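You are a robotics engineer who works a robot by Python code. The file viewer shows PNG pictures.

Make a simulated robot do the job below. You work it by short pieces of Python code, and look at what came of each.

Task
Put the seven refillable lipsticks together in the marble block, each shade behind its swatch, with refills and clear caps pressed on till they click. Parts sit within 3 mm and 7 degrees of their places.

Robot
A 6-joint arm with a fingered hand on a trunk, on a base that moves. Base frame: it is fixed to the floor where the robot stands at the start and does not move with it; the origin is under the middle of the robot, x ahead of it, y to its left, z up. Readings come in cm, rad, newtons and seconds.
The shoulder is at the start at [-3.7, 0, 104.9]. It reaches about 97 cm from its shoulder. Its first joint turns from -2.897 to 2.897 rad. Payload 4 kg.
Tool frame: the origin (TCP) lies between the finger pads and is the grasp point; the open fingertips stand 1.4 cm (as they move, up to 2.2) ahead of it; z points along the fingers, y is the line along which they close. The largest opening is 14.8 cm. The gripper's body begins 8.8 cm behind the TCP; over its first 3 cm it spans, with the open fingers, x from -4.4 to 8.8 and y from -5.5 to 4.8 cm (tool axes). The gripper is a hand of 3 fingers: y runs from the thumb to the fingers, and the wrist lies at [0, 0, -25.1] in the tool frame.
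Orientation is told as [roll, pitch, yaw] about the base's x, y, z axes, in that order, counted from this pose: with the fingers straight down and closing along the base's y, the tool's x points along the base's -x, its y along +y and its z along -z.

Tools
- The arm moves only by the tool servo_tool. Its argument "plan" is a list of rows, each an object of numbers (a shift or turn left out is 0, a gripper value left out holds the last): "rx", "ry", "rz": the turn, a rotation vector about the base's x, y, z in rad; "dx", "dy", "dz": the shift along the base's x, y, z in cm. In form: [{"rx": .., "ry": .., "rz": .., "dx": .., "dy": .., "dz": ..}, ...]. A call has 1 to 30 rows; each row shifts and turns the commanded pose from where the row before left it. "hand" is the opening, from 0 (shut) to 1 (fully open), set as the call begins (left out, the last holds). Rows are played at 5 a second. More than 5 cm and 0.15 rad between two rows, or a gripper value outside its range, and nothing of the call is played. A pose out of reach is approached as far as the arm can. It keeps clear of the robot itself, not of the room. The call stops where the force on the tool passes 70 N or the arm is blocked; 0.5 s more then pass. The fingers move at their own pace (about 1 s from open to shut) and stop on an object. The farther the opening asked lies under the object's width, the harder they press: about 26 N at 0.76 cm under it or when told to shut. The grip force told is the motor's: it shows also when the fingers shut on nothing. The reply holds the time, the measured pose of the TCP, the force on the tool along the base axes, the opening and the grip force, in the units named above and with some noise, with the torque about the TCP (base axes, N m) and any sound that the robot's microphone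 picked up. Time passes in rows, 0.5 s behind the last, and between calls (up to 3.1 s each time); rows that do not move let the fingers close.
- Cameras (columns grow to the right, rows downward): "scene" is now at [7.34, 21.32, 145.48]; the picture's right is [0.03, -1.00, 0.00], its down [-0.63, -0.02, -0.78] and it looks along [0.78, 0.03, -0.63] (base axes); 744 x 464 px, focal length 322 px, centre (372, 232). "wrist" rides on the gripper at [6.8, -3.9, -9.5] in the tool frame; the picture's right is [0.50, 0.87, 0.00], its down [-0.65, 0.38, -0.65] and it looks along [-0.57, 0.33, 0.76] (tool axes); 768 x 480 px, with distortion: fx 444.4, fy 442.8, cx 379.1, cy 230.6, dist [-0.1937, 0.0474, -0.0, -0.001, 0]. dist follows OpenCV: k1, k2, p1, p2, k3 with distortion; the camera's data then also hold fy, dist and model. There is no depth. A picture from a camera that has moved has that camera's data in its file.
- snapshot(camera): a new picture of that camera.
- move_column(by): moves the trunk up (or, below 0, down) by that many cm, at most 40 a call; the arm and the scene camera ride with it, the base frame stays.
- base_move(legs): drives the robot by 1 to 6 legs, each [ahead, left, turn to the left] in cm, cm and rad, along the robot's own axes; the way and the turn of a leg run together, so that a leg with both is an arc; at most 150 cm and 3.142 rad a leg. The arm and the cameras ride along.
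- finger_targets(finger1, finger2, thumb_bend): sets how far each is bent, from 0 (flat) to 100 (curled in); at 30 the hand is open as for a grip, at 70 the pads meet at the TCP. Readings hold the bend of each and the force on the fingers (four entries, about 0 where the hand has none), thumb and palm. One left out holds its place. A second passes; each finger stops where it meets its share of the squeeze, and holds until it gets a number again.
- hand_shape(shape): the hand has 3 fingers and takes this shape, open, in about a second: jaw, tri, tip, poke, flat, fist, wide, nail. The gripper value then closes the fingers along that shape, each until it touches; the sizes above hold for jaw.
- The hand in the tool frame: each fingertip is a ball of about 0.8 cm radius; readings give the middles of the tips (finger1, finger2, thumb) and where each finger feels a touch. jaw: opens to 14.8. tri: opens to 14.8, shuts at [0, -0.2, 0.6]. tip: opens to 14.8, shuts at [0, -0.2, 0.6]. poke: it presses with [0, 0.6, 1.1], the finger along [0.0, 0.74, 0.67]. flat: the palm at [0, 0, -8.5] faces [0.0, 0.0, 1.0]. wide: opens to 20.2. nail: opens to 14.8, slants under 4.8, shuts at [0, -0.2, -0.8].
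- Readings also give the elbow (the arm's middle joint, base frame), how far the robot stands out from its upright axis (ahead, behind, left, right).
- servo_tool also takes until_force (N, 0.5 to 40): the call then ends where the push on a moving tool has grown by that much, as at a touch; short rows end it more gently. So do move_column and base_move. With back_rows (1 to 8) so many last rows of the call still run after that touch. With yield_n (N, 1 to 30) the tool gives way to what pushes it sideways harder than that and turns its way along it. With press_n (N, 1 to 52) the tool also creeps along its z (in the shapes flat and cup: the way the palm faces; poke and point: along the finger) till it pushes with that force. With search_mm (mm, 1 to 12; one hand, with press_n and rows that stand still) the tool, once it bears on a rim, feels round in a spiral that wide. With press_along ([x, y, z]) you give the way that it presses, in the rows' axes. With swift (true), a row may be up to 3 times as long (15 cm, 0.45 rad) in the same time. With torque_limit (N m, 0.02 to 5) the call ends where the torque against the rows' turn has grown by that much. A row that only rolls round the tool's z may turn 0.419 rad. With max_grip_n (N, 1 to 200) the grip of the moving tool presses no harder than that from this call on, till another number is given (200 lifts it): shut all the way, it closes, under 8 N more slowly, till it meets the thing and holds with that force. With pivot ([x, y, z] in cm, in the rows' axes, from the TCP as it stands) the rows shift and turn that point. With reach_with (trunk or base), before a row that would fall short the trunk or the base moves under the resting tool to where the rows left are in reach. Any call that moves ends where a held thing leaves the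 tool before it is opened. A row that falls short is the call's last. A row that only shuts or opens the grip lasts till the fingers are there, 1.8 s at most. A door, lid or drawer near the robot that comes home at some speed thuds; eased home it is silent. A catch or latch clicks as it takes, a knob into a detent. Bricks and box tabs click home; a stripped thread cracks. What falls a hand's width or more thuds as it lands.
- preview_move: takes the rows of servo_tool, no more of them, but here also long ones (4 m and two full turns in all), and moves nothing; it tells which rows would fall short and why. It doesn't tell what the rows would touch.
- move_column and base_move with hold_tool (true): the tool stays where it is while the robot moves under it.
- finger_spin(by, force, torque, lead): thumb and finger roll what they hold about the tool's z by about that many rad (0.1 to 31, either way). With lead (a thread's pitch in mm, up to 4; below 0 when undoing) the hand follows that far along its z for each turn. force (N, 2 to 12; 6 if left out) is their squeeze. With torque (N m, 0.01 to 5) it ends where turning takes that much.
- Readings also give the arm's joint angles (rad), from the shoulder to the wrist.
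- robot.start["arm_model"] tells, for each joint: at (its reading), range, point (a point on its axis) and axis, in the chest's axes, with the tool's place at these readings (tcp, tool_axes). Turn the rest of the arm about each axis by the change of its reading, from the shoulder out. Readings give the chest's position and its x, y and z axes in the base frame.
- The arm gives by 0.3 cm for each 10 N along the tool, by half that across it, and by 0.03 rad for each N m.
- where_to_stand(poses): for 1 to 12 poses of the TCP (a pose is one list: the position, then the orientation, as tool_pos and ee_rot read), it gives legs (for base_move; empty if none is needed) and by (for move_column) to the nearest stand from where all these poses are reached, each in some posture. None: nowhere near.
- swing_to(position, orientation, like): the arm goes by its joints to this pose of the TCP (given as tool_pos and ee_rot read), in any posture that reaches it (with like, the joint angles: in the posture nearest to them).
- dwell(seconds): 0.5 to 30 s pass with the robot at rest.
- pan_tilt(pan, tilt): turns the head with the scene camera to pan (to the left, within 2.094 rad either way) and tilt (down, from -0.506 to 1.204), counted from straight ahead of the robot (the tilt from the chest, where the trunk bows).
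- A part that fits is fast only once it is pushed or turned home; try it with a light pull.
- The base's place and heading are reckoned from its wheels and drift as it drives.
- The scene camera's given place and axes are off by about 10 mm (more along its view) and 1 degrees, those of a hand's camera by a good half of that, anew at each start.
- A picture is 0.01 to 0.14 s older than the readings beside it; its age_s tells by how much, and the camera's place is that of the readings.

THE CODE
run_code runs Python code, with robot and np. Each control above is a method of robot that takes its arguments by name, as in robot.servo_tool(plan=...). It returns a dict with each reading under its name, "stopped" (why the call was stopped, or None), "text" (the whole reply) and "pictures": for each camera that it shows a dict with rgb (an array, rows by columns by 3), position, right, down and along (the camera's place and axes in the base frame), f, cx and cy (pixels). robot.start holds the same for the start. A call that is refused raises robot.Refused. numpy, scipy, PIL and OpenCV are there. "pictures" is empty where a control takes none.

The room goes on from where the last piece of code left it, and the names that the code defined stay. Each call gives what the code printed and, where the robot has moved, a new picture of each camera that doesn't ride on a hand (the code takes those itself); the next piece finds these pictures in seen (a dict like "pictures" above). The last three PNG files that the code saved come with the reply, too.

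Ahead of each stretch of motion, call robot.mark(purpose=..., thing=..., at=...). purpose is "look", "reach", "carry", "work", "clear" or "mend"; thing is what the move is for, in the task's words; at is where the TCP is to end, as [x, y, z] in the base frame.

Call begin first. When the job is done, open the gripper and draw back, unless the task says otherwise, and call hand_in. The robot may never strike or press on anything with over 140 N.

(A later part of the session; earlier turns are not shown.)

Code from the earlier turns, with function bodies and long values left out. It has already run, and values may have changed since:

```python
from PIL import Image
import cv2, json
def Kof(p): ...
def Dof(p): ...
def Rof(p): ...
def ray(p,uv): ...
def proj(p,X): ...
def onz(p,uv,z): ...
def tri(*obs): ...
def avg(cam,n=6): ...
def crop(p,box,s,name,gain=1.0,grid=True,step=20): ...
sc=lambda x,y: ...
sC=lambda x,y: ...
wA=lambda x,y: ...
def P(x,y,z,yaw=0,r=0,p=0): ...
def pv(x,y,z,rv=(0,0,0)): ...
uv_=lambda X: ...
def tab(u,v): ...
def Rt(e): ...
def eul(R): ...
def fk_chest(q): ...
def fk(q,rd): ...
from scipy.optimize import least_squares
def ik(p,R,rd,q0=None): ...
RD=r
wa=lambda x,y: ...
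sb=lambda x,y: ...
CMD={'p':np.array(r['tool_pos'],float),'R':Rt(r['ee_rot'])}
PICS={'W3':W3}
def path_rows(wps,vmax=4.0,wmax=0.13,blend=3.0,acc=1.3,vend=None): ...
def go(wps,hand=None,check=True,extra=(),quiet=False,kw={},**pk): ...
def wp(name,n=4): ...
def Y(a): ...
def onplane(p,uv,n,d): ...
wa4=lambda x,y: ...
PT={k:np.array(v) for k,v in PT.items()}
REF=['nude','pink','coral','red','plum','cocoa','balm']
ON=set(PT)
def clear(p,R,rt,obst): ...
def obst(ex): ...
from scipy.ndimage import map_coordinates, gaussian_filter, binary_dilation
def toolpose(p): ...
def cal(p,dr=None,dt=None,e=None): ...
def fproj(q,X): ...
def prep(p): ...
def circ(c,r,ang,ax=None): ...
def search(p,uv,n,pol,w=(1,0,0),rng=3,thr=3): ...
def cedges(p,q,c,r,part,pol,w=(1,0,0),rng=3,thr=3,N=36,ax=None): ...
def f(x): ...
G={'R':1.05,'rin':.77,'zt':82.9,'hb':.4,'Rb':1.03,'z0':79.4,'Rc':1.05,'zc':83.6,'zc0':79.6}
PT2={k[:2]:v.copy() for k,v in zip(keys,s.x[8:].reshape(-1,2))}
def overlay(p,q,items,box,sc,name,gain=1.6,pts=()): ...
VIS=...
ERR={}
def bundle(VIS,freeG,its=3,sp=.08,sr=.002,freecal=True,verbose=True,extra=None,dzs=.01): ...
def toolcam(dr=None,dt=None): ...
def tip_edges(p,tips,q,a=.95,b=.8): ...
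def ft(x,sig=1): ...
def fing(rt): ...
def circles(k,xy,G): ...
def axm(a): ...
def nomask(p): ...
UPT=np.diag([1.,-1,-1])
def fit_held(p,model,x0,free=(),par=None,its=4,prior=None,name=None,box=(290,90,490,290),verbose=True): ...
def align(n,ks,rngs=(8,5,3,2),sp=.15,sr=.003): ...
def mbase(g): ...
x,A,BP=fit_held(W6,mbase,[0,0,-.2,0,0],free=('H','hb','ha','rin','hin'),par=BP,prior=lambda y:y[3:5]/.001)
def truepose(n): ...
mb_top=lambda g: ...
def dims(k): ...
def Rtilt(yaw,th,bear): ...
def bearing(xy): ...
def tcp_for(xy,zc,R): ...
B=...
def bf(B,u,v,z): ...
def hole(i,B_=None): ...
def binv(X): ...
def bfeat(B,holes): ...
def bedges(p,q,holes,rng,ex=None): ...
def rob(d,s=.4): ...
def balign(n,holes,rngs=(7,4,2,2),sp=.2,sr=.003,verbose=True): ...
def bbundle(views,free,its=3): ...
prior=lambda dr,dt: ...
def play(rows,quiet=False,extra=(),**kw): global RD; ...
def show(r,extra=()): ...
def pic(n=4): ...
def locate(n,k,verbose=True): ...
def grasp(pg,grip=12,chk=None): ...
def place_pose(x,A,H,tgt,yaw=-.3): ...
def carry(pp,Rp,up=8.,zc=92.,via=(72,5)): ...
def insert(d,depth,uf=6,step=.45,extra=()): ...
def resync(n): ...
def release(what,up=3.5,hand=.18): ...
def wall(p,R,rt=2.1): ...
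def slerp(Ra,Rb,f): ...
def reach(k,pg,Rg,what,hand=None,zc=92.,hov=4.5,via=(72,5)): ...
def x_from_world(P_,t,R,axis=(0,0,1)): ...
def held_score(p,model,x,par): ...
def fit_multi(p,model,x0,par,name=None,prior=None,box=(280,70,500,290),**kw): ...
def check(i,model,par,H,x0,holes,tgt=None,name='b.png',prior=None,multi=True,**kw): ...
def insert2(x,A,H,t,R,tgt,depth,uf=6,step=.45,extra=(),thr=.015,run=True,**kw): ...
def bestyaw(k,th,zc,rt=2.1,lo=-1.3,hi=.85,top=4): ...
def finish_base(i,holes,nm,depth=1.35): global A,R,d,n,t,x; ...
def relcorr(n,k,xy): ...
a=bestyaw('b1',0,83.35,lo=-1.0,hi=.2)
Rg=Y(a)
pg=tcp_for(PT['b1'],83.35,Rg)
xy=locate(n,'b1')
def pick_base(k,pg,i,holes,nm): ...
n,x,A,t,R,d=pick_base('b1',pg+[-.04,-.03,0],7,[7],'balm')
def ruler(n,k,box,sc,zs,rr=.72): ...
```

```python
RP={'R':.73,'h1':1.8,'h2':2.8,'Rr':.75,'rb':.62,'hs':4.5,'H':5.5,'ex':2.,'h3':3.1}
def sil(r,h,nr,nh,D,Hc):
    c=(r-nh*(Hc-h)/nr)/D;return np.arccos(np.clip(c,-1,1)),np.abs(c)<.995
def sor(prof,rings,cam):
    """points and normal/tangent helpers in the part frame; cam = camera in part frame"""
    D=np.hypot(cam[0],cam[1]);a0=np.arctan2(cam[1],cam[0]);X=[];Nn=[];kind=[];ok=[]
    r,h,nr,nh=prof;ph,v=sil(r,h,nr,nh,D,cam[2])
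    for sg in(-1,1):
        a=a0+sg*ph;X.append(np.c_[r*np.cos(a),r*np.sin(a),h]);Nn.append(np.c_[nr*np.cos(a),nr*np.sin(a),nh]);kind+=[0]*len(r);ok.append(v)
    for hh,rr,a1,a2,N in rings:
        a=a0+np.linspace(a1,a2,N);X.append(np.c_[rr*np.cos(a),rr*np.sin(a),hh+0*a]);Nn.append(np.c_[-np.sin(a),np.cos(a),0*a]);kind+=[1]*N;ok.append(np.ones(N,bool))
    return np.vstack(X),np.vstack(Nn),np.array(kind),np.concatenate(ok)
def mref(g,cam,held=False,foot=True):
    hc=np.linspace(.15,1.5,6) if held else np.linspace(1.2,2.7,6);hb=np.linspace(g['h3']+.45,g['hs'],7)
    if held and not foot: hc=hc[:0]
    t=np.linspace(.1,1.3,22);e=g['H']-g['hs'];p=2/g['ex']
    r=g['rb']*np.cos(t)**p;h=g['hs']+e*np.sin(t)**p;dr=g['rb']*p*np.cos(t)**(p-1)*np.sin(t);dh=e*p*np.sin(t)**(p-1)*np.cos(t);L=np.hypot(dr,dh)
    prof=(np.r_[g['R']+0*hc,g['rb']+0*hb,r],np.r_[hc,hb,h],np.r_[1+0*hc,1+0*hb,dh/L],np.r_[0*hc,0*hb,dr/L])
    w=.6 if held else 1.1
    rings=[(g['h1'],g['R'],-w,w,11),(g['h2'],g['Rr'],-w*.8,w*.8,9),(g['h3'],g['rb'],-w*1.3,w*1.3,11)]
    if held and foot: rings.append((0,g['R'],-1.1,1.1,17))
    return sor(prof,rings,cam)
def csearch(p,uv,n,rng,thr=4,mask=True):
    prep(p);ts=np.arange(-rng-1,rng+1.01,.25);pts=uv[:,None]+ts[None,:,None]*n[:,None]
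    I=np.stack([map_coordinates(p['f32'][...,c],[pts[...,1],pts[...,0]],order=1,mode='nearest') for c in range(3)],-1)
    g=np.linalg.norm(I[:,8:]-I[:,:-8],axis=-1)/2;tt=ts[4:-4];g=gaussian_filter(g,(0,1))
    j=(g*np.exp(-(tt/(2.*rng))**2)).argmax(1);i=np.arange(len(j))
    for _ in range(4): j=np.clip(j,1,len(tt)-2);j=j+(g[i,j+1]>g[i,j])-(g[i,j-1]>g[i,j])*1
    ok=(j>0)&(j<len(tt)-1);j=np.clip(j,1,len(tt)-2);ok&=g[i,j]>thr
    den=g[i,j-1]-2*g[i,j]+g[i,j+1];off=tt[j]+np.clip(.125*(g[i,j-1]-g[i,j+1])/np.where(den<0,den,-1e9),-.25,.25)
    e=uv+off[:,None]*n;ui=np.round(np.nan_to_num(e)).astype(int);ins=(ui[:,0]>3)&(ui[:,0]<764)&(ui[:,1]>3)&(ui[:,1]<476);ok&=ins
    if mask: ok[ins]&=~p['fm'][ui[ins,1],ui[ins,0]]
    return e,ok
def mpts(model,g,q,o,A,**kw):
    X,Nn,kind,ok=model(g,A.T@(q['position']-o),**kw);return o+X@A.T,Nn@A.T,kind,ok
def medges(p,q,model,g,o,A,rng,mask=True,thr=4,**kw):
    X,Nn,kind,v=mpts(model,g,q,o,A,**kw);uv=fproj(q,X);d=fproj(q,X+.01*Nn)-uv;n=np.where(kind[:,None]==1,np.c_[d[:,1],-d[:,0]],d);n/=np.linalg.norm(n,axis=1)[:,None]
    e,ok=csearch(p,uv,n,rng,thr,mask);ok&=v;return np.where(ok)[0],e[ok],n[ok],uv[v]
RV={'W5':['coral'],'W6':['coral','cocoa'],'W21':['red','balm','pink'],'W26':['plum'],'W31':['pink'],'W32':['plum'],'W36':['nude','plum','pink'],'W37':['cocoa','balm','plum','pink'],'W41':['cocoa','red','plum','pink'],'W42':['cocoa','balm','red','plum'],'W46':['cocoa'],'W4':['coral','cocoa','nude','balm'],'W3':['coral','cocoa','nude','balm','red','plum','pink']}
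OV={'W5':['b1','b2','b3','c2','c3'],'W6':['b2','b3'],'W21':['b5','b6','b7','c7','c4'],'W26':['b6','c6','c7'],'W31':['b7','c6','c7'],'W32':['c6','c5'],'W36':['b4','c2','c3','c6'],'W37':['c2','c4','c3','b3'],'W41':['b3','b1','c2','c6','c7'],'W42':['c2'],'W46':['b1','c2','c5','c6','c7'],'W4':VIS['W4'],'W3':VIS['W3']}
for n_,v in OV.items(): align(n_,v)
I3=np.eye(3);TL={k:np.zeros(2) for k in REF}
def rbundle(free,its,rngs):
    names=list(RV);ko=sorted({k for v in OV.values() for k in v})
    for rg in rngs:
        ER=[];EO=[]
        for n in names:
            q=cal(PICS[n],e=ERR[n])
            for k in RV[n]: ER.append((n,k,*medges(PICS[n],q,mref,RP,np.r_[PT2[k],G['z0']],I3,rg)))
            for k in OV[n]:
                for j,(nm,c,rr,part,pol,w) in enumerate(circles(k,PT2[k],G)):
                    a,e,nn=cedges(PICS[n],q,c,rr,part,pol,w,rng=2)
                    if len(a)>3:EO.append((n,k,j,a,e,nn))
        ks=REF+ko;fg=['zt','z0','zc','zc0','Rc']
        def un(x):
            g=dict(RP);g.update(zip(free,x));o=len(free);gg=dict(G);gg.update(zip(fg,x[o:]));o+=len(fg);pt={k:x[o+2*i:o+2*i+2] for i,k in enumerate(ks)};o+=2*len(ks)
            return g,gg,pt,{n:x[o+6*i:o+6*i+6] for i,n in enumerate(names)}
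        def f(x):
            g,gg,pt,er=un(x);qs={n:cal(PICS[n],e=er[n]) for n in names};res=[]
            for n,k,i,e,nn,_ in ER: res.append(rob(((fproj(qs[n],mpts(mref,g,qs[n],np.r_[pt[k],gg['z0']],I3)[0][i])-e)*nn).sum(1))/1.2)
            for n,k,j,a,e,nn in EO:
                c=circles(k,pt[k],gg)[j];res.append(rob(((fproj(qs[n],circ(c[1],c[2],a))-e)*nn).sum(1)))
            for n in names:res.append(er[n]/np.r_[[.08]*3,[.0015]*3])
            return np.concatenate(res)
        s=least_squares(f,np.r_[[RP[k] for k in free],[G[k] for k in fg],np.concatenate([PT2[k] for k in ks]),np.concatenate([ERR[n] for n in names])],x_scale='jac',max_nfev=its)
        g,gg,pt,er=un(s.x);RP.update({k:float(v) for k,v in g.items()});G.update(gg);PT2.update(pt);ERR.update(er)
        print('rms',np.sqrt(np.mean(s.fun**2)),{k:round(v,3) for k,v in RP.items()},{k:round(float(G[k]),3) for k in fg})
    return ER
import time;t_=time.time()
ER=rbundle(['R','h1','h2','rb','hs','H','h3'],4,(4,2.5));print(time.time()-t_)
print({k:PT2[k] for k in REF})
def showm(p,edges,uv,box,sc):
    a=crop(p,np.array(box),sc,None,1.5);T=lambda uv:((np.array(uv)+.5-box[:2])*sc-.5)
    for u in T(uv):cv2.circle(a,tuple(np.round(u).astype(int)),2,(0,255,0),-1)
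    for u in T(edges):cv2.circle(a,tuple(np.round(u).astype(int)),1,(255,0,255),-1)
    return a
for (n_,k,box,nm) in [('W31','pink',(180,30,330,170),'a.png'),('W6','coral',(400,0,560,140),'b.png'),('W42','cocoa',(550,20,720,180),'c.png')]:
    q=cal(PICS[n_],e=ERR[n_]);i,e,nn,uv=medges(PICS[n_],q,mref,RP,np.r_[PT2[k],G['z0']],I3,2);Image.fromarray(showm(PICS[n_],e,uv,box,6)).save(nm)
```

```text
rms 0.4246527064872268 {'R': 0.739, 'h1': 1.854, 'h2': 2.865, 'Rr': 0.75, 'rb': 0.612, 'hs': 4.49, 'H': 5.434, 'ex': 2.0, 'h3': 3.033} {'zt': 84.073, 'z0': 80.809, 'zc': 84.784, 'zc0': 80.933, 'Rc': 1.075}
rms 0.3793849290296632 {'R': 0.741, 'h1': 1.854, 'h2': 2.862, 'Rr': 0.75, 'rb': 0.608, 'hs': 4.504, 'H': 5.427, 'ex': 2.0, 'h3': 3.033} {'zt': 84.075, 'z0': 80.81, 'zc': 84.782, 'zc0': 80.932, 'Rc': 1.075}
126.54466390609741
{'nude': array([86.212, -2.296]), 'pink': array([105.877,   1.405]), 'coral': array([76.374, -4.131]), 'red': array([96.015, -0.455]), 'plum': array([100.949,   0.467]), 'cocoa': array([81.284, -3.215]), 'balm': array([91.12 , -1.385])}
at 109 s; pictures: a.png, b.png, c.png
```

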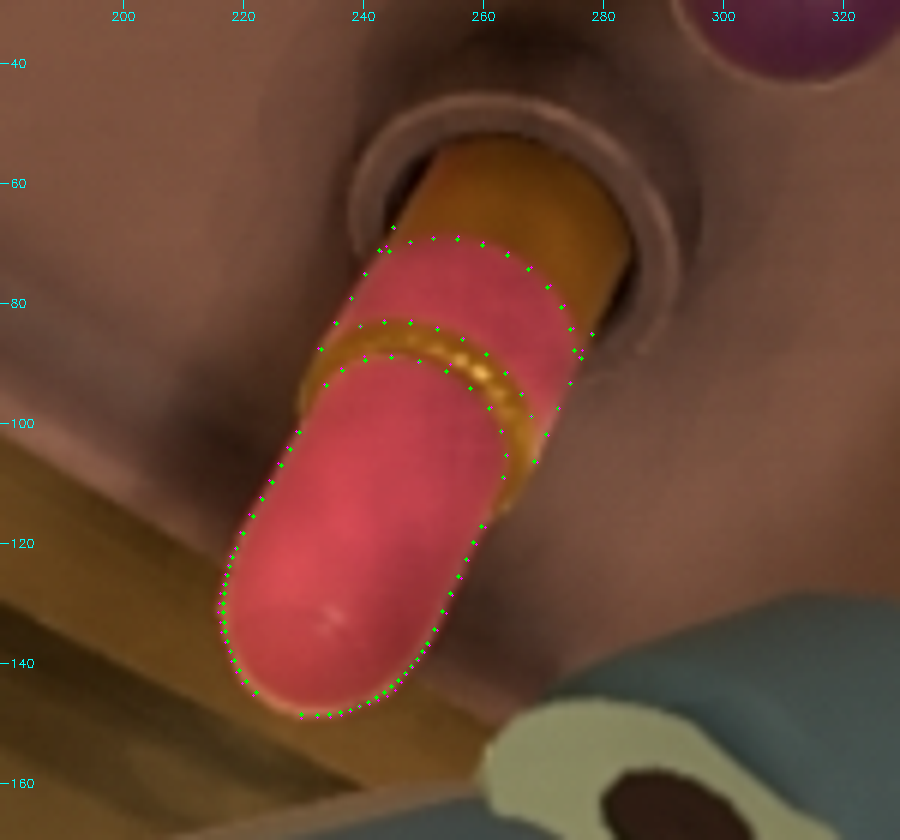

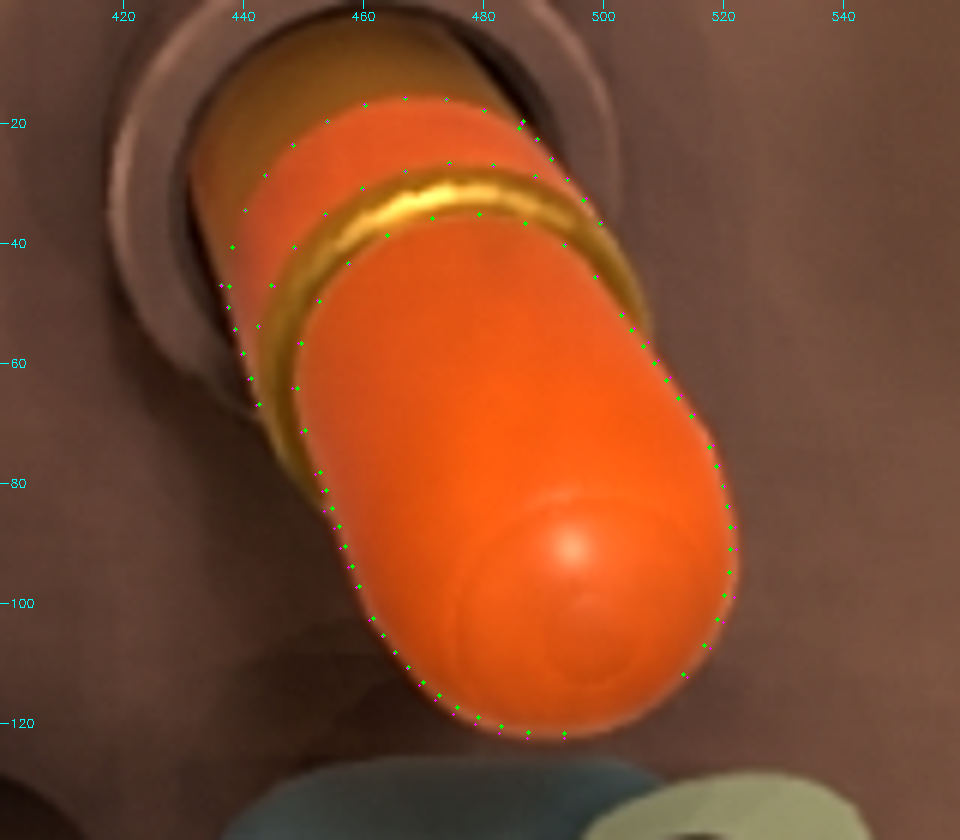

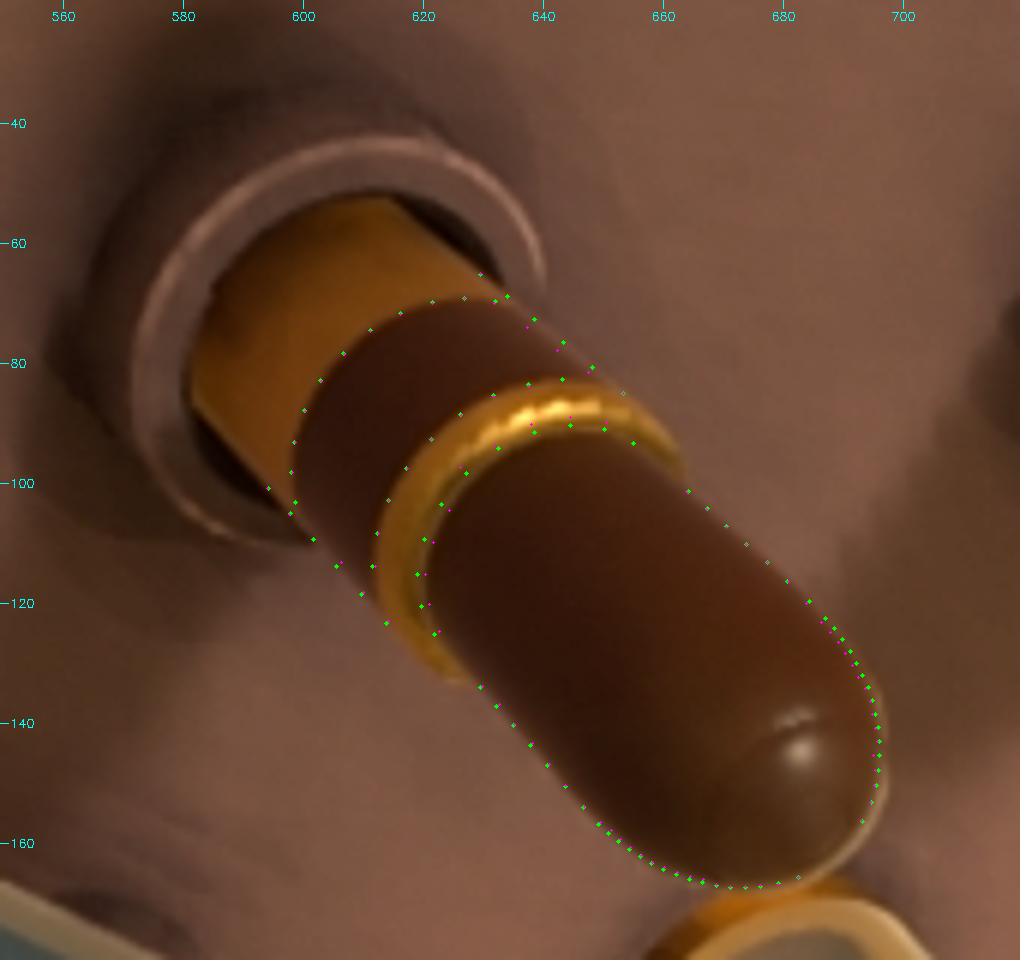

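```python
PT.update({k:v.copy() for k,v in PT2.items() if k in PT})
def clear(p,R,rt,obst):
    F=fing(rt);X=p+F[:,:3]@R.T;best=(99,None)
    for k,(xy,rad,top) in obst.items():
        if rad<.9:
            dh=np.linalg.norm(X[:,:2]-xy,axis=1)
            c=min((np.hypot(dh,np.maximum(X[:,2]-(top-.7),0))-.66-F[:,3]).min(),(np.hypot(np.maximum(dh-.76,0),np.maximum(X[:,2]-(top-2.35),0))-F[:,3]).min())
        else:
            dh=np.maximum(np.linalg.norm(X[:,:2]-xy,axis=1)-rad,0);dv=np.maximum(X[:,2]-top,0);c=(np.hypot(dh,dv)-F[:,3]).min()
        if c<best[0]:best=(round(float(c),2),k)
    return best
def dims(k): return (0.7,86.27) if k in REF else (1.08,84.82)
print(ON)
TH={'pink':.25,'plum':.06}
for k in ['coral','cocoa','nude','balm','red','plum','pink']: bestyaw(k,TH.get(k,0),83.65,rt=1.85,top=3)
ZB=B['zh']-1.4+BP['H'];print('base top',ZB)
ob={i:(hole(i)[:2],.7,ZB-1.85+5.45) for i in (1,3)}
for tl in (0,.17):
  for a in (-.45,-.35,-.275,-.2,-.1):
    R_=Rtilt(a,tl,-.5);print(tl,a,clear(tcp_for(hole(2)[:2],ZB+1.0,R_),R_,1.85,ob))
```

```text
{'c6', 'c1', 'coral', 'balm', 'pink', 'c2', 'c7', 'cocoa', 'c5', 'plum', 'nude', 'c3', 'red', 'c4'}
coral [(0.6, 1.69, 'c1'), (0.575, 1.68, 'c1'), (0.625, 1.63, 'c1')]
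cocoa [(0.175, 0.88, 'nude'), (-0.85, 0.87, 'nude'), (-0.875, 0.86, 'coral')]
nude [(0.175, 0.87, 'balm'), (0.2, 0.86, 'cocoa'), (0.15, 0.78, 'balm')]
balm [(-0.875, 0.86, 'nude'), (-0.85, 0.86, 'red'), (-0.9, 0.77, 'nude')]
red [(-1.075, 0.15, 'balm'), (-1.05, 0.1, 'c4'), (-1.1, 0.07, 'balm')]
plum [(-0.975, 0.35, 'c6'), (-1.0, 0.32, 'red'), (-0.95, 0.28, 'c6')]
pink [(-0.35, 2.44, 'plum'), (-0.375, 2.37, 'plum'), (-0.325, 2.37, 'plum')]
base top 84.6977782003897
0 -0.45 (0.18, 1)
0 -0.35 (0.53, 1)
0 -0.275 (0.8, 3)
0 -0.2 (0.53, 3)
0 -0.1 (0.18, 3)
0.17 -0.45 (0.17, 1)
0.17 -0.35 (0.55, 1)
0.17 -0.275 (0.83, 1)
0.17 -0.2 (0.94, 3)
0.17 -0.1 (0.64, 3)
at 109 s; pictures: none, as the robot has not moved
```

```python
YP=-.275
def chooseyaw(k,th,zc,rt,cap=.9,lo=-1.3,hi=.85,wl=108.3):
    L=[]
    for a in np.arange(lo,hi,.025):
        R=Rtilt(a,th,bearing(PT[k]));p=tcp_for(PT[k],zc,R);c=clear(p,R,rt,obst(k))
        if max(wall(p,R,rt))<wl:L.append((min(c[0],cap)-.15*abs(a-YP),round(float(a),3),*c))
    b=max(L);print(k,'yaw',b[1:]);return b[1]
def locate_ref(n,k):
    p=PICS[n];q=cal(p);xy=PT[k].copy()
    for rg in (7,4,2,2):
        i,e,nn,uv=medges(p,q,mref,RP,np.r_[xy,G['z0']],I3,rg)
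        s=least_squares(lambda x:rob(((fproj(q,mpts(mref,RP,q,np.r_[x,G['z0']],I3)[0][i])-e)*nn).sum(1)),xy);xy=s.x
    print('locate',k,xy,'was',PT[k],'rms',np.sqrt(np.mean(s.fun**2)).round(2),len(s.fun));Image.fromarray(showm(p,e,uv,(0,0,768,480),1.8)).save('a.png');return xy
def reach_ref(k,hand=.14,zg=83.65):
    global pg,Rg,n
    th=TH.get(k,0);a=chooseyaw(k,th,zg,1.85);Rg=Rtilt(a,th,bearing(PT[k]));pg=tcp_for(PT[k],zg,Rg)
    reach(k,pg,Rg,f'{k} refill',hand=hand,zc=93,hov=4.8)
    n=pic();return relcorr(n,k,locate_ref(n,k))
c=reach_ref('coral')
```

```text
coral yaw (0.3, 0.91, 'c1')
time:111.6 | tool_pos:[76.4, -4.15, 88.91] | ee_rot:[0.0, 0.002, 0.294] | contact_force:[-0.3, -0.7, 0.3] | grip_width:2.07 | gripper_force:0.0 | joint angles:[-0.017, 0.606, 0.0, 1.881, -0.007, 0.559, -1.34]
locate coral [76.329 -4.121] was [76.374 -4.131] rms 0.43 76
relcorr [-0.052 -0.172]
at 112 s; pictures: scene, a.png
```

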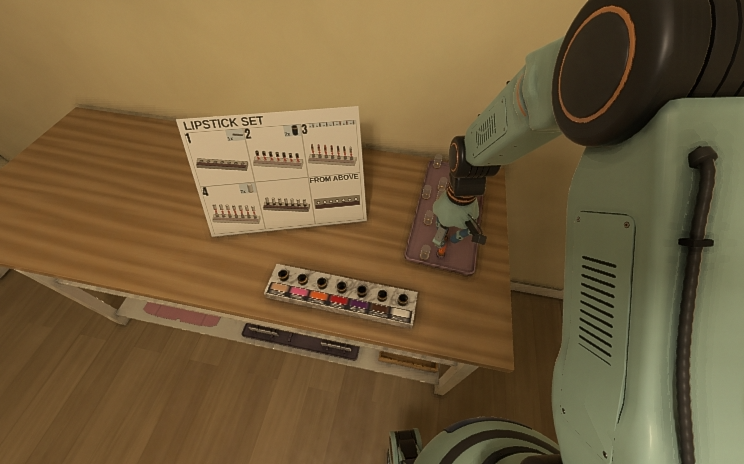

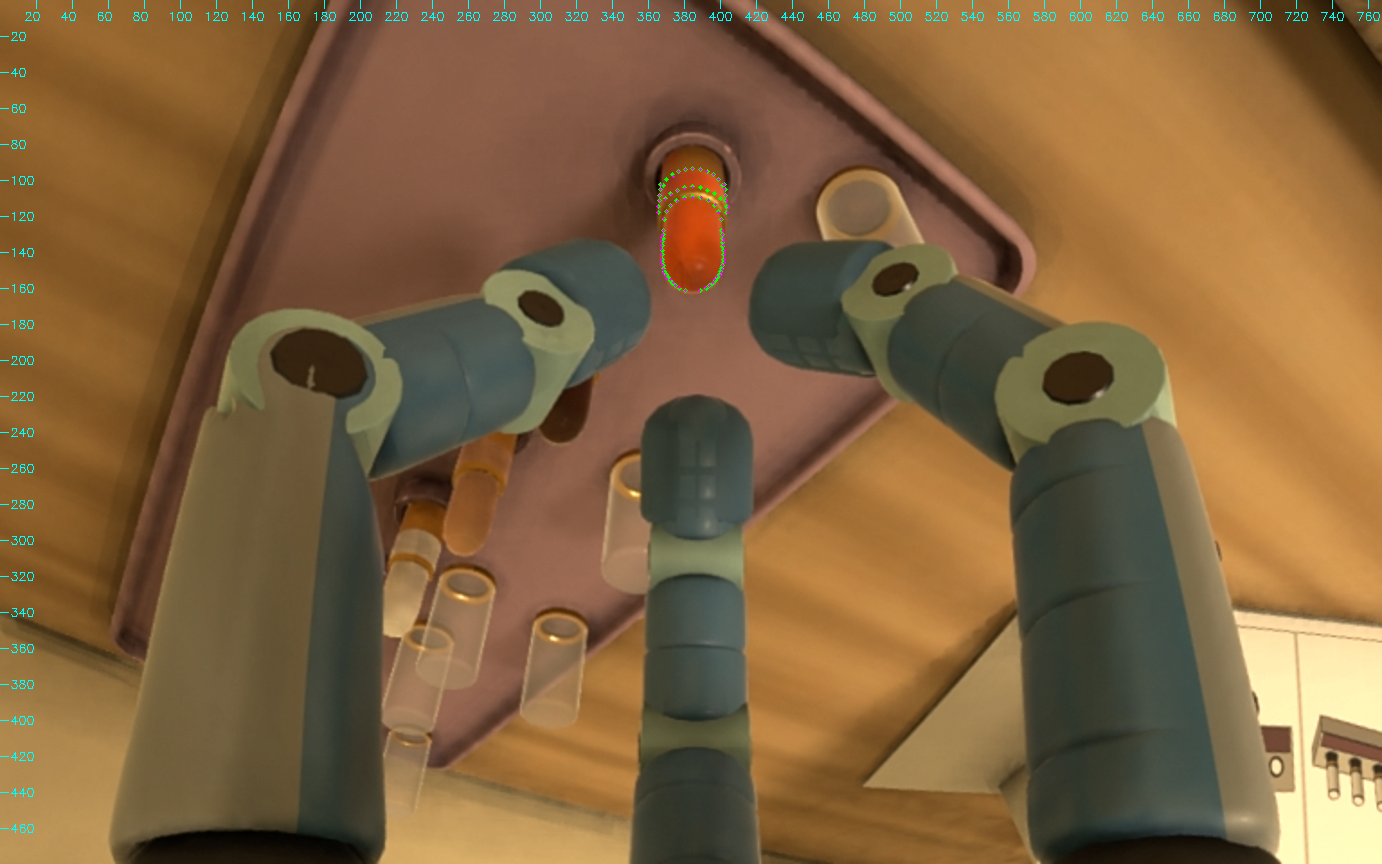

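```python
def fit_sor(p,model,g,x0,name=None,starts=True,prior=None,box=(290,90,490,300),thr=4,**kw):
    q=toolcam()
    def run(x,rngs):
        for rg in rngs:
            i,e,nn,uv=medges(p,q,model,g,x[:3],axm(x[3:])@UPT,rg,mask=False,thr=thr,**kw)
            f=lambda y:np.r_[rob(((fproj(q,mpts(model,g,q,y[:3],axm(y[3:])@UPT,**kw)[0][i])-e)*nn).sum(1))/.6,prior(y) if prior else []]
            s=least_squares(f,x,max_nfev=12);x=s.x
        return x,s,e,uv,float(np.exp(-(s.fun[:len(i)]*.6)**2/.5).sum())
    best=None
    for dr_,dl,dz in ([(0,0,0)]+[(a,b,c) for a,b,c in[(.15,0,0),(-.15,0,0),(0,.15,0),(0,-.15,0),(0,0,.2),(0,0,-.2)]] if starts else [(0,0,0)]):
        xs=np.array(x0,float);xs[:3]+=dr_*np.array([.866,-.5,0])+dl*np.array([.5,.866,0])+[0,0,dz]
        o=run(xs,(6,4,2,2))
        if best is None or o[-1]>best[-1]:best=o
    x,s,e,uv,sc=best;sd=np.sqrt(np.diag(np.linalg.pinv(s.jac.T@s.jac)))
    print('held foot',x,'sd',sd,'score',round(sc,1),'of',len(uv))
    if name:Image.fromarray(showm(p,e,uv,box,5)).save(name)
    return x,axm(x[3:])@UPT
r=grasp(pg+c*.5,grip=15);n=pic()
x0=x_from_world(np.r_[PT['coral'],G['z0']],CMD['p'],CMD['R']);print(x0)
x,A=fit_sor(PICS[n],mref,RP,x0,name='a.png',held=True,foot=False)
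```

```text
time:114.0 | tool_pos:[76.36, -4.2, 84.27] | ee_rot:[-0.002, 0.0, 0.302] | contact_force:[-0.3, -0.1, 0.3] | grip_width:1.13 | gripper_force:10.0 | finger forces:[4.7, 5.6, 0.0, 0.1, 5.3, 0.1]
   >> mean force: [0.12, 0.28, 0.18]
   >> touch: [[0.48, 0.39, 0.58], [-0.72, 0.46, 0.59], [-0.13, -0.76, 0.61]]
[-0.05   0.075  3.42  -0.     0.   ]
held foot [ 0.076 -0.173  3.102  0.024 -0.026] sd [0.022 0.028 0.048 0.008 0.008] score 52.0 of 77
at 114 s; pictures: scene, a.png
```

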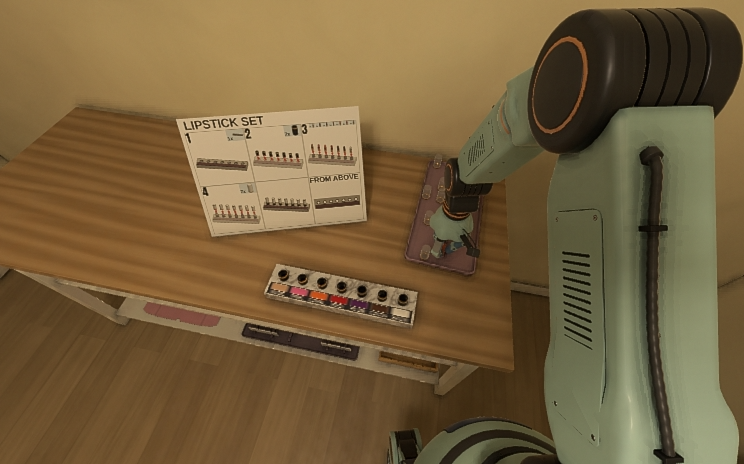

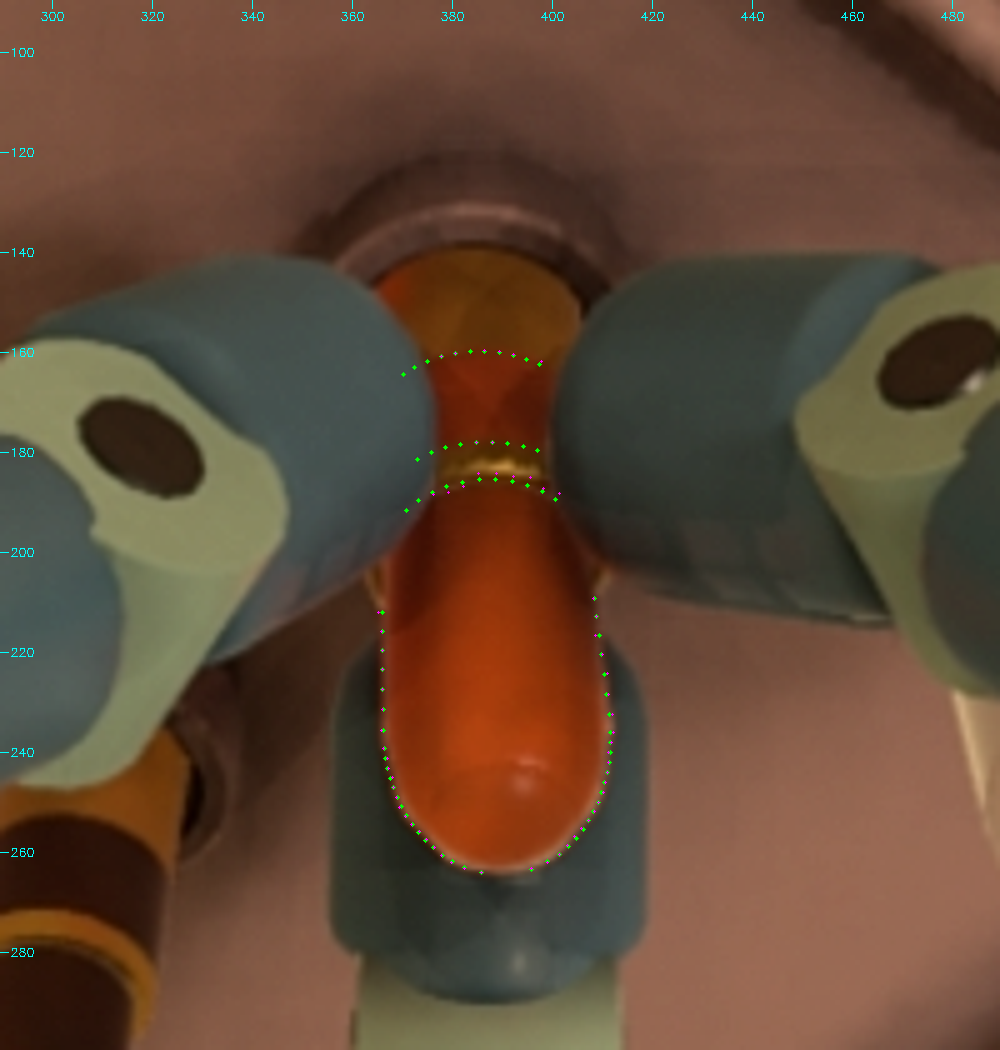

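```python
def fit_sor(p,model,g,x0,zp,name=None,starts=True,box=(290,90,490,300),thr=4,nuis=None,tiltp=None,sz=.05,**kw):
    """zp: prior of the foot's distance along the part's axis from the TCP"""
    q=toolcam();nuis=nuis or {};nk=list(nuis)
    gg=lambda y:{**g,**dict(zip(nk,y[5:]))}
    def run(x,rngs):
        for rg in rngs:
            i,e,nn,uv=medges(p,q,model,gg(x),x[:3],axm(x[3:5])@UPT,rg,mask=False,thr=thr,**kw)
            def f(y):
                A=axm(y[3:5])@UPT
                return np.r_[rob(((fproj(q,mpts(model,gg(y),q,y[:3],A,**kw)[0][i])-e)*nn).sum(1))/.6,(-(y[:3]-[0,0,.58])@A[:,2]-zp)/sz,[(y[5+j]-g[k])/nuis[k] for j,k in enumerate(nk)],((y[3:5]-tiltp[0])/tiltp[1] if tiltp else [])]
            s=least_squares(f,x,max_nfev=12);x=s.x
        return x,s,e,uv,float(np.exp(-(s.fun[:len(i)]*.6)**2/.5).sum())
    best=None
    for dr_,dl in ([(0,0),(.15,0),(-.15,0),(0,.15),(0,-.15)] if starts else [(0,0)]):
        xs=np.r_[x0[:5],[g[k] for k in nk]].astype(float);xs[:3]+=dr_*np.array([.866,-.5,0])+dl*np.array([.5,.866,0])
        o=run(xs,(6,4,2,2))
        if best is None or o[-1]>best[-1]:best=o
    x,s,e,uv,sc=best;sd=np.sqrt(np.diag(np.linalg.pinv(s.jac.T@s.jac)));A=axm(x[3:5])@UPT
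    print('held foot',x,'sd',sd[:5],'score',round(sc,1),'of',len(uv),'grip h',round(float(-(x[:3]-[0,0,.58])@A[:,2]),3),'prior',round(zp,3))
    if name:Image.fromarray(showm(p,e,uv,box,5)).save(name)
    return x[:5],A
NR={'rb':.015,'H':.03,'h3':.05}
ZP=float(CMD['p'][2]-.58-G['z0'])
x,A=fit_sor(PICS[n],mref,RP,x0,ZP,nuis=NR,held=True,foot=False)
HI={k:i+1 for i,k in enumerate(REF)}
def carry2(pp,Rp,zc):
    return carry(pp,Rp,up=6,zc=zc)
pp,Rp=place_pose(x,A,0,np.r_[hole(3)[:2],ZB+1.0],YP)
robot.mark(purpose='carry',thing='coral refill to its base',at=list(map(float,pp-[0,0,2.85])))
r=carry2(pp,Rp,93);ON.discard('coral')
def basetop(n,i,verbose=True):
    p=PICS[n];q=cal(p,e=ERR[n]);xy=hole(i)[:2].copy();cs=[(ZB-BP['ha'],BP['Rband'],1),(ZB-BP['hb'],BP['Rband'],-1)]
    for rg in(5,3,2):
        E=[(z,rr,*cedges(p,q,np.r_[xy,z],rr,'near',pol,(1,0,0),rng=rg)) for z,rr,pol in cs]
        s=least_squares(lambda x:np.r_[rob(np.concatenate([((fproj(q,circ(np.r_[x,z],rr,a))-e)*nn).sum(1) for z,rr,a,e,nn in E]))/.6,(x-hole(i)[:2])/.1],xy);xy=s.x
    if verbose:print('base top - hole',xy-hole(i)[:2],len(s.fun)-2,'rms',(.6*np.sqrt(np.mean(s.fun**2))).round(2))
    return np.r_[xy,ZB]
def check_ref(i,x,name='b.png',foot=True):
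    n=pic();balign(n,[]);t,R=truepose(n)
    x,A=fit_sor(PICS[n],mref,RP,x,ZP,nuis=NR,name=name,held=True,foot=foot,box=(280,70,500,290))
    tg=basetop(n,i) if foot else np.r_[hole(i)[:2],ZB];ft=t+R@x[:3]
    print('true-cmd',t-CMD['p'],'foot',ft,'target-foot',tg-ft,'axis',R@A[:,2]);return n,x,A,t,R,tg
n,x,A,t,R,tg=check_ref(3,x)
```

```text
held foot [-0.015 -0.141  3.403  0.049  0.005  0.626  5.439  2.99 ] sd [0.03  0.032 0.049 0.009 0.01 ] score 52.7 of 77 grip h 2.826 prior 2.84
time:117.1 | tool_pos:[54.36, 18.01, 88.93] | ee_rot:[0.046, -0.004, -0.278] | contact_force:[0.1, -0.5, -0.5] | grip_width:1.08 | gripper_force:10.7 | joint angles:[-0.656, 0.634, 0.0, 1.861, -0.113, 0.524, -0.044]
   >> touch: [[0.57, 0.45, 0.49], [-0.68, 0.43, 0.53], [-0.07, -0.67, 0.61]]
align W53 [0.0246, -0.0929, 0.0277, 0.0002, 0.0004, 0.0006] n 135 rms 0.23 sd [0.018 0.011 0.012]
held foot [0.033 0.03  3.402 0.016 0.033 0.63  5.464 2.884] sd [0.021 0.015 0.046 0.003 0.005] score 73.0 of 108 grip h 2.821 prior 2.84
base top - hole [ 0.033 -0.028] 36 rms 0.22
true-cmd [-0.05   0.134 -0.047] foot [54.402 18.267 85.658] target-foot [ 0.088 -0.338 -0.961] axis [ 0.02  -0.038  0.999]
at 117 s; pictures: scene, b.png
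```

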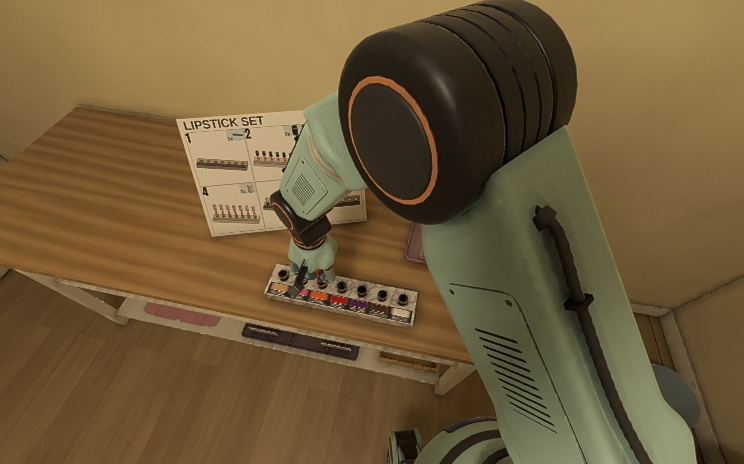

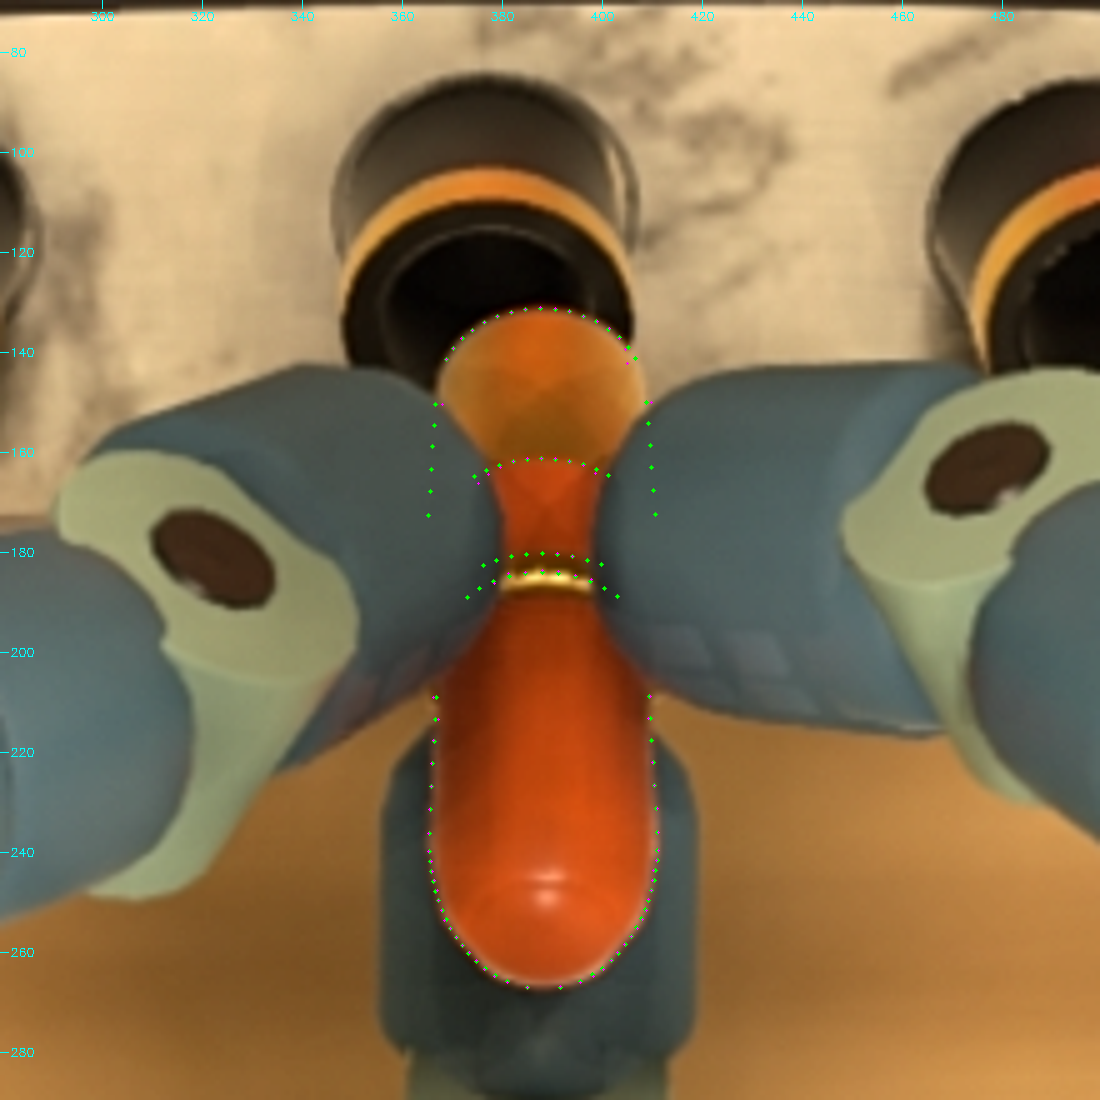

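```python
_mref=mref
def mref(g,cam,held=False,foot=True):
    if not held: return _mref(g,cam)
    hc=np.array([.05,.2]) if foot else np.zeros(0);hb=np.linspace(3.65,g['hs'],7)
    t=np.linspace(.1,1.3,22);e=g['H']-g['hs']
    r=g['rb']*np.cos(t);h=g['hs']+e*np.sin(t);dr=g['rb']*np.sin(t);dh=e*np.cos(t);L=np.hypot(dr,dh)
    prof=(np.r_[g['R']+0*hc,g['rb']+0*hb,r],np.r_[hc,hb,h],np.r_[1+0*hc,1+0*hb,dh/L],np.r_[0*hc,0*hb,dr/L])
    rings=[(g['h1'],g['R'],-.4,.4,9),(g['h2'],g['Rr'],-.25,.25,6)]
    if foot: rings.append((0,g['R'],-1.2,1.2,19))
    return sor(prof,rings,cam)
RP['rb']=.625;NR={'rb':.015,'H':.02}
x,A=fit_sor(PICS[n],mref,RP,x,ZP,nuis=NR,held=True,foot=True)
resync(n)
r=insert2(x,A,0,t,R,tg,2.1,uf=6,step=.35,extra=('finger forces',))
n,x2,A2,t,R,_=check_ref(3,x,foot=False)
```

```text
held foot [0.035 0.026 3.398 0.018 0.035 0.63  5.443] sd [0.02  0.014 0.046 0.003 0.005] score 69.1 of 86 grip h 2.817 prior 2.84
corr [ 0.014 -0.209 -0.961] [-0.037 -0.023  0.   ]
time:119.7 | tool_pos:[54.31, 17.67, 86.44] | ee_rot:[0.02, -0.03, -0.277] | contact_force:[-0.7, 0.3, 2.2] | grip_width:1.07 | gripper_force:13.6 | finger forces:[11.2, 13.1, 0.0, 0.0, 12.5, 0.1]
   >> touch: [[0.59, 0.38, 0.43], [-0.67, 0.43, 0.61], [-0.08, -0.55, 0.59]]
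   >> heard: snap
   >> stopped in row 9: the force on the tool changed by as much as was asked; the commanded pose now lies on the row's line, as far along as the tool got
align W54 [0.1019, -0.0108, 0.0407, -0.0001, -0.0001, 0.0018] n 131 rms 0.22 sd [0.01  0.007 0.01 ]
held foot [ 0.575 -0.284  3.332  0.095  0.166  0.631  5.428] sd [0.033 0.036 0.049 0.011 0.014] score 55.3 of 67 grip h 2.823 prior 2.84
true-cmd [ 0.006 -0.063 -0.032] foot [53.875 17.718 83.056] target-foot [0.583 0.239 1.641] axis [0.152 0.037 0.988]
at 120 s; pictures: scene, b.png
```

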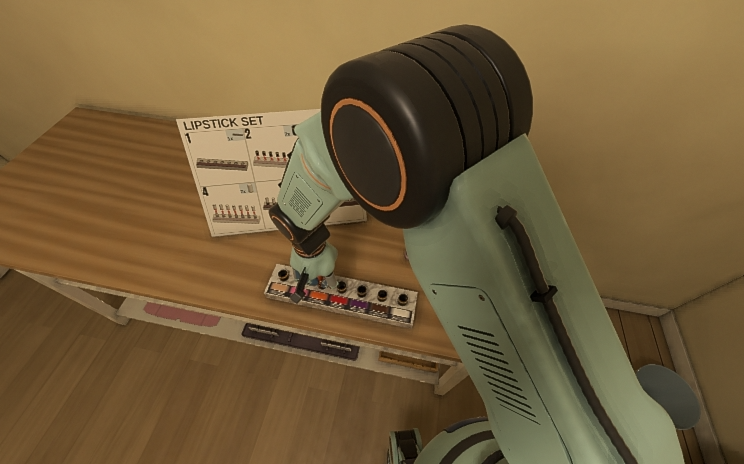

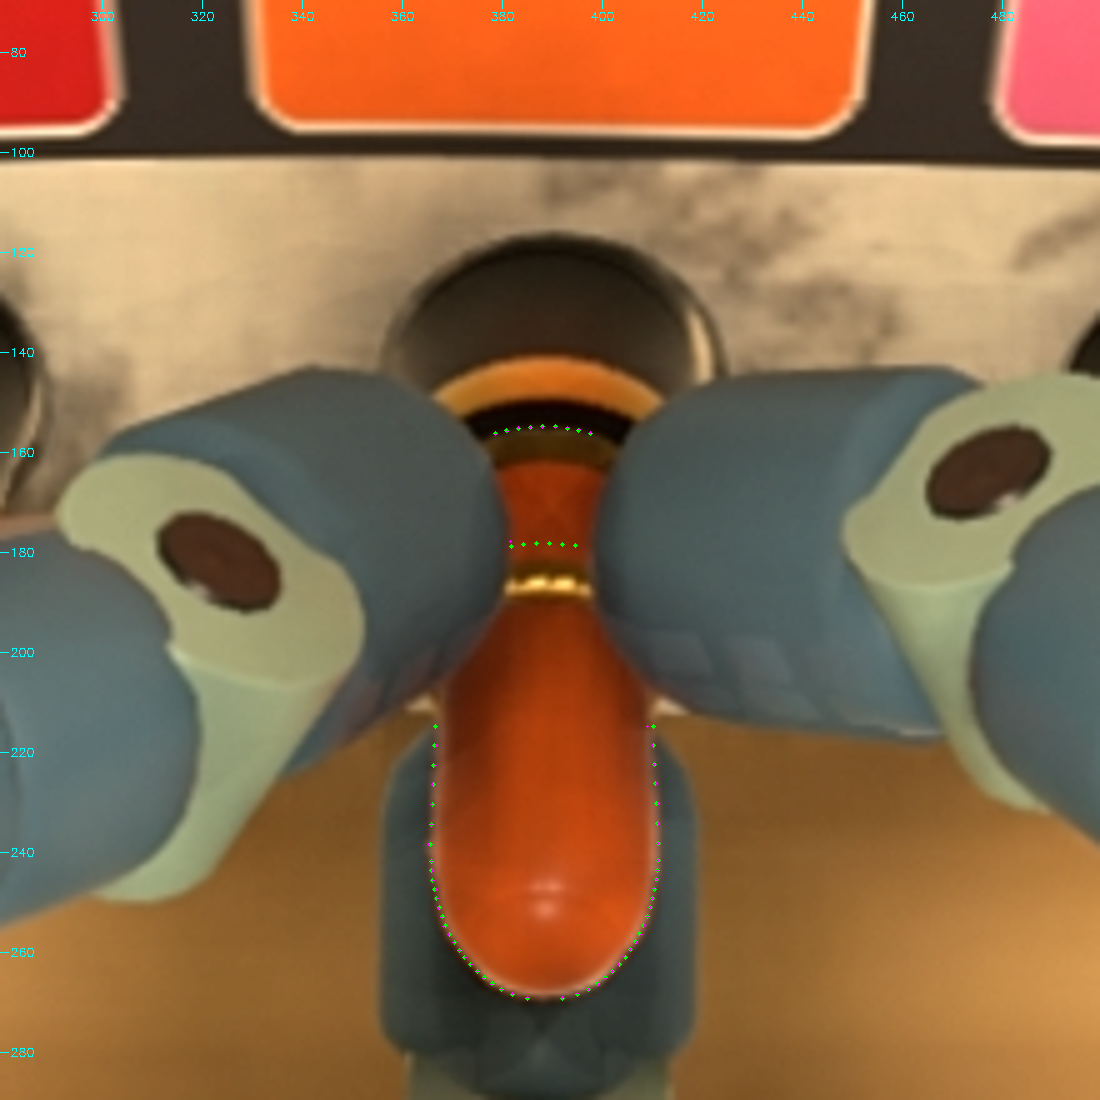

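```python
resync(n);print('foot z',(t+R@x[:3])[2],ZB-(t+R@x[:3])[2])
r=release('coral refill in its base',up=4.3,hand=.14)
def seated(i,name='b.png'):
    n=pic();balign(n,[]);p=PICS[n];q=cal(p,e=ERR[n]);o=np.r_[hole(i)[:2],ZB-1.7]
    bt=basetop(n,i);o[:2]=bt[:2]
    for rg in(5,3,2):
        j,e,nn,uv=medges(p,q,mref,RP,o,I3,rg,held=True,foot=False)
        s=least_squares(lambda y:np.r_[rob(((fproj(q,mpts(mref,RP,q,y,I3,held=True,foot=False)[0][j])-e)*nn).sum(1))/.6,(y[:2]-bt[:2])/.02],o);o=s.x
    print('refill foot',o,'depth',ZB-o[2],'rms',(.6*np.sqrt(np.mean(s.fun**2))).round(2));Image.fromarray(showm(p,e,uv,(230,20,550,240),3.5)).save(name);return o
RS={};RS[3]=seated(3)
c=reach_ref('cocoa')
```

```text
foot z 83.01146269317037 1.6863155072193337
time:122.0 | tool_pos:[54.36, 17.78, 90.52] | ee_rot:[0.019, -0.032, -0.277] | contact_force:[-0.4, 0.4, -0.4] | grip_width:2.0 | gripper_force:0.0
align W55 [-0.0574, -0.0093, 0.157, 0.0019, 0.0016, 0.0007] n 150 rms 0.29 sd [0.022 0.012 0.012]
base top - hole [ 0.043 -0.041] 36 rms 0.22
refill foot [54.495 17.917 83.043] depth 1.6546407933446545 rms 0.55
cocoa yaw (0.2, 0.98, 'nude')
time:124.8 | tool_pos:[81.3, -3.34, 88.98] | ee_rot:[-0.003, 0.001, 0.196] | contact_force:[-0.1, -0.2, -0.3] | grip_width:2.0 | gripper_force:0.1 | joint angles:[0.016, 0.689, 0.0, 1.695, -0.002, 0.663, -1.281]
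locate cocoa [81.279 -3.322] was [81.284 -3.215] rms 0.61 73
relcorr [-0.072 -0.059]
at 125 s; pictures: scene, b.png, a.png
```

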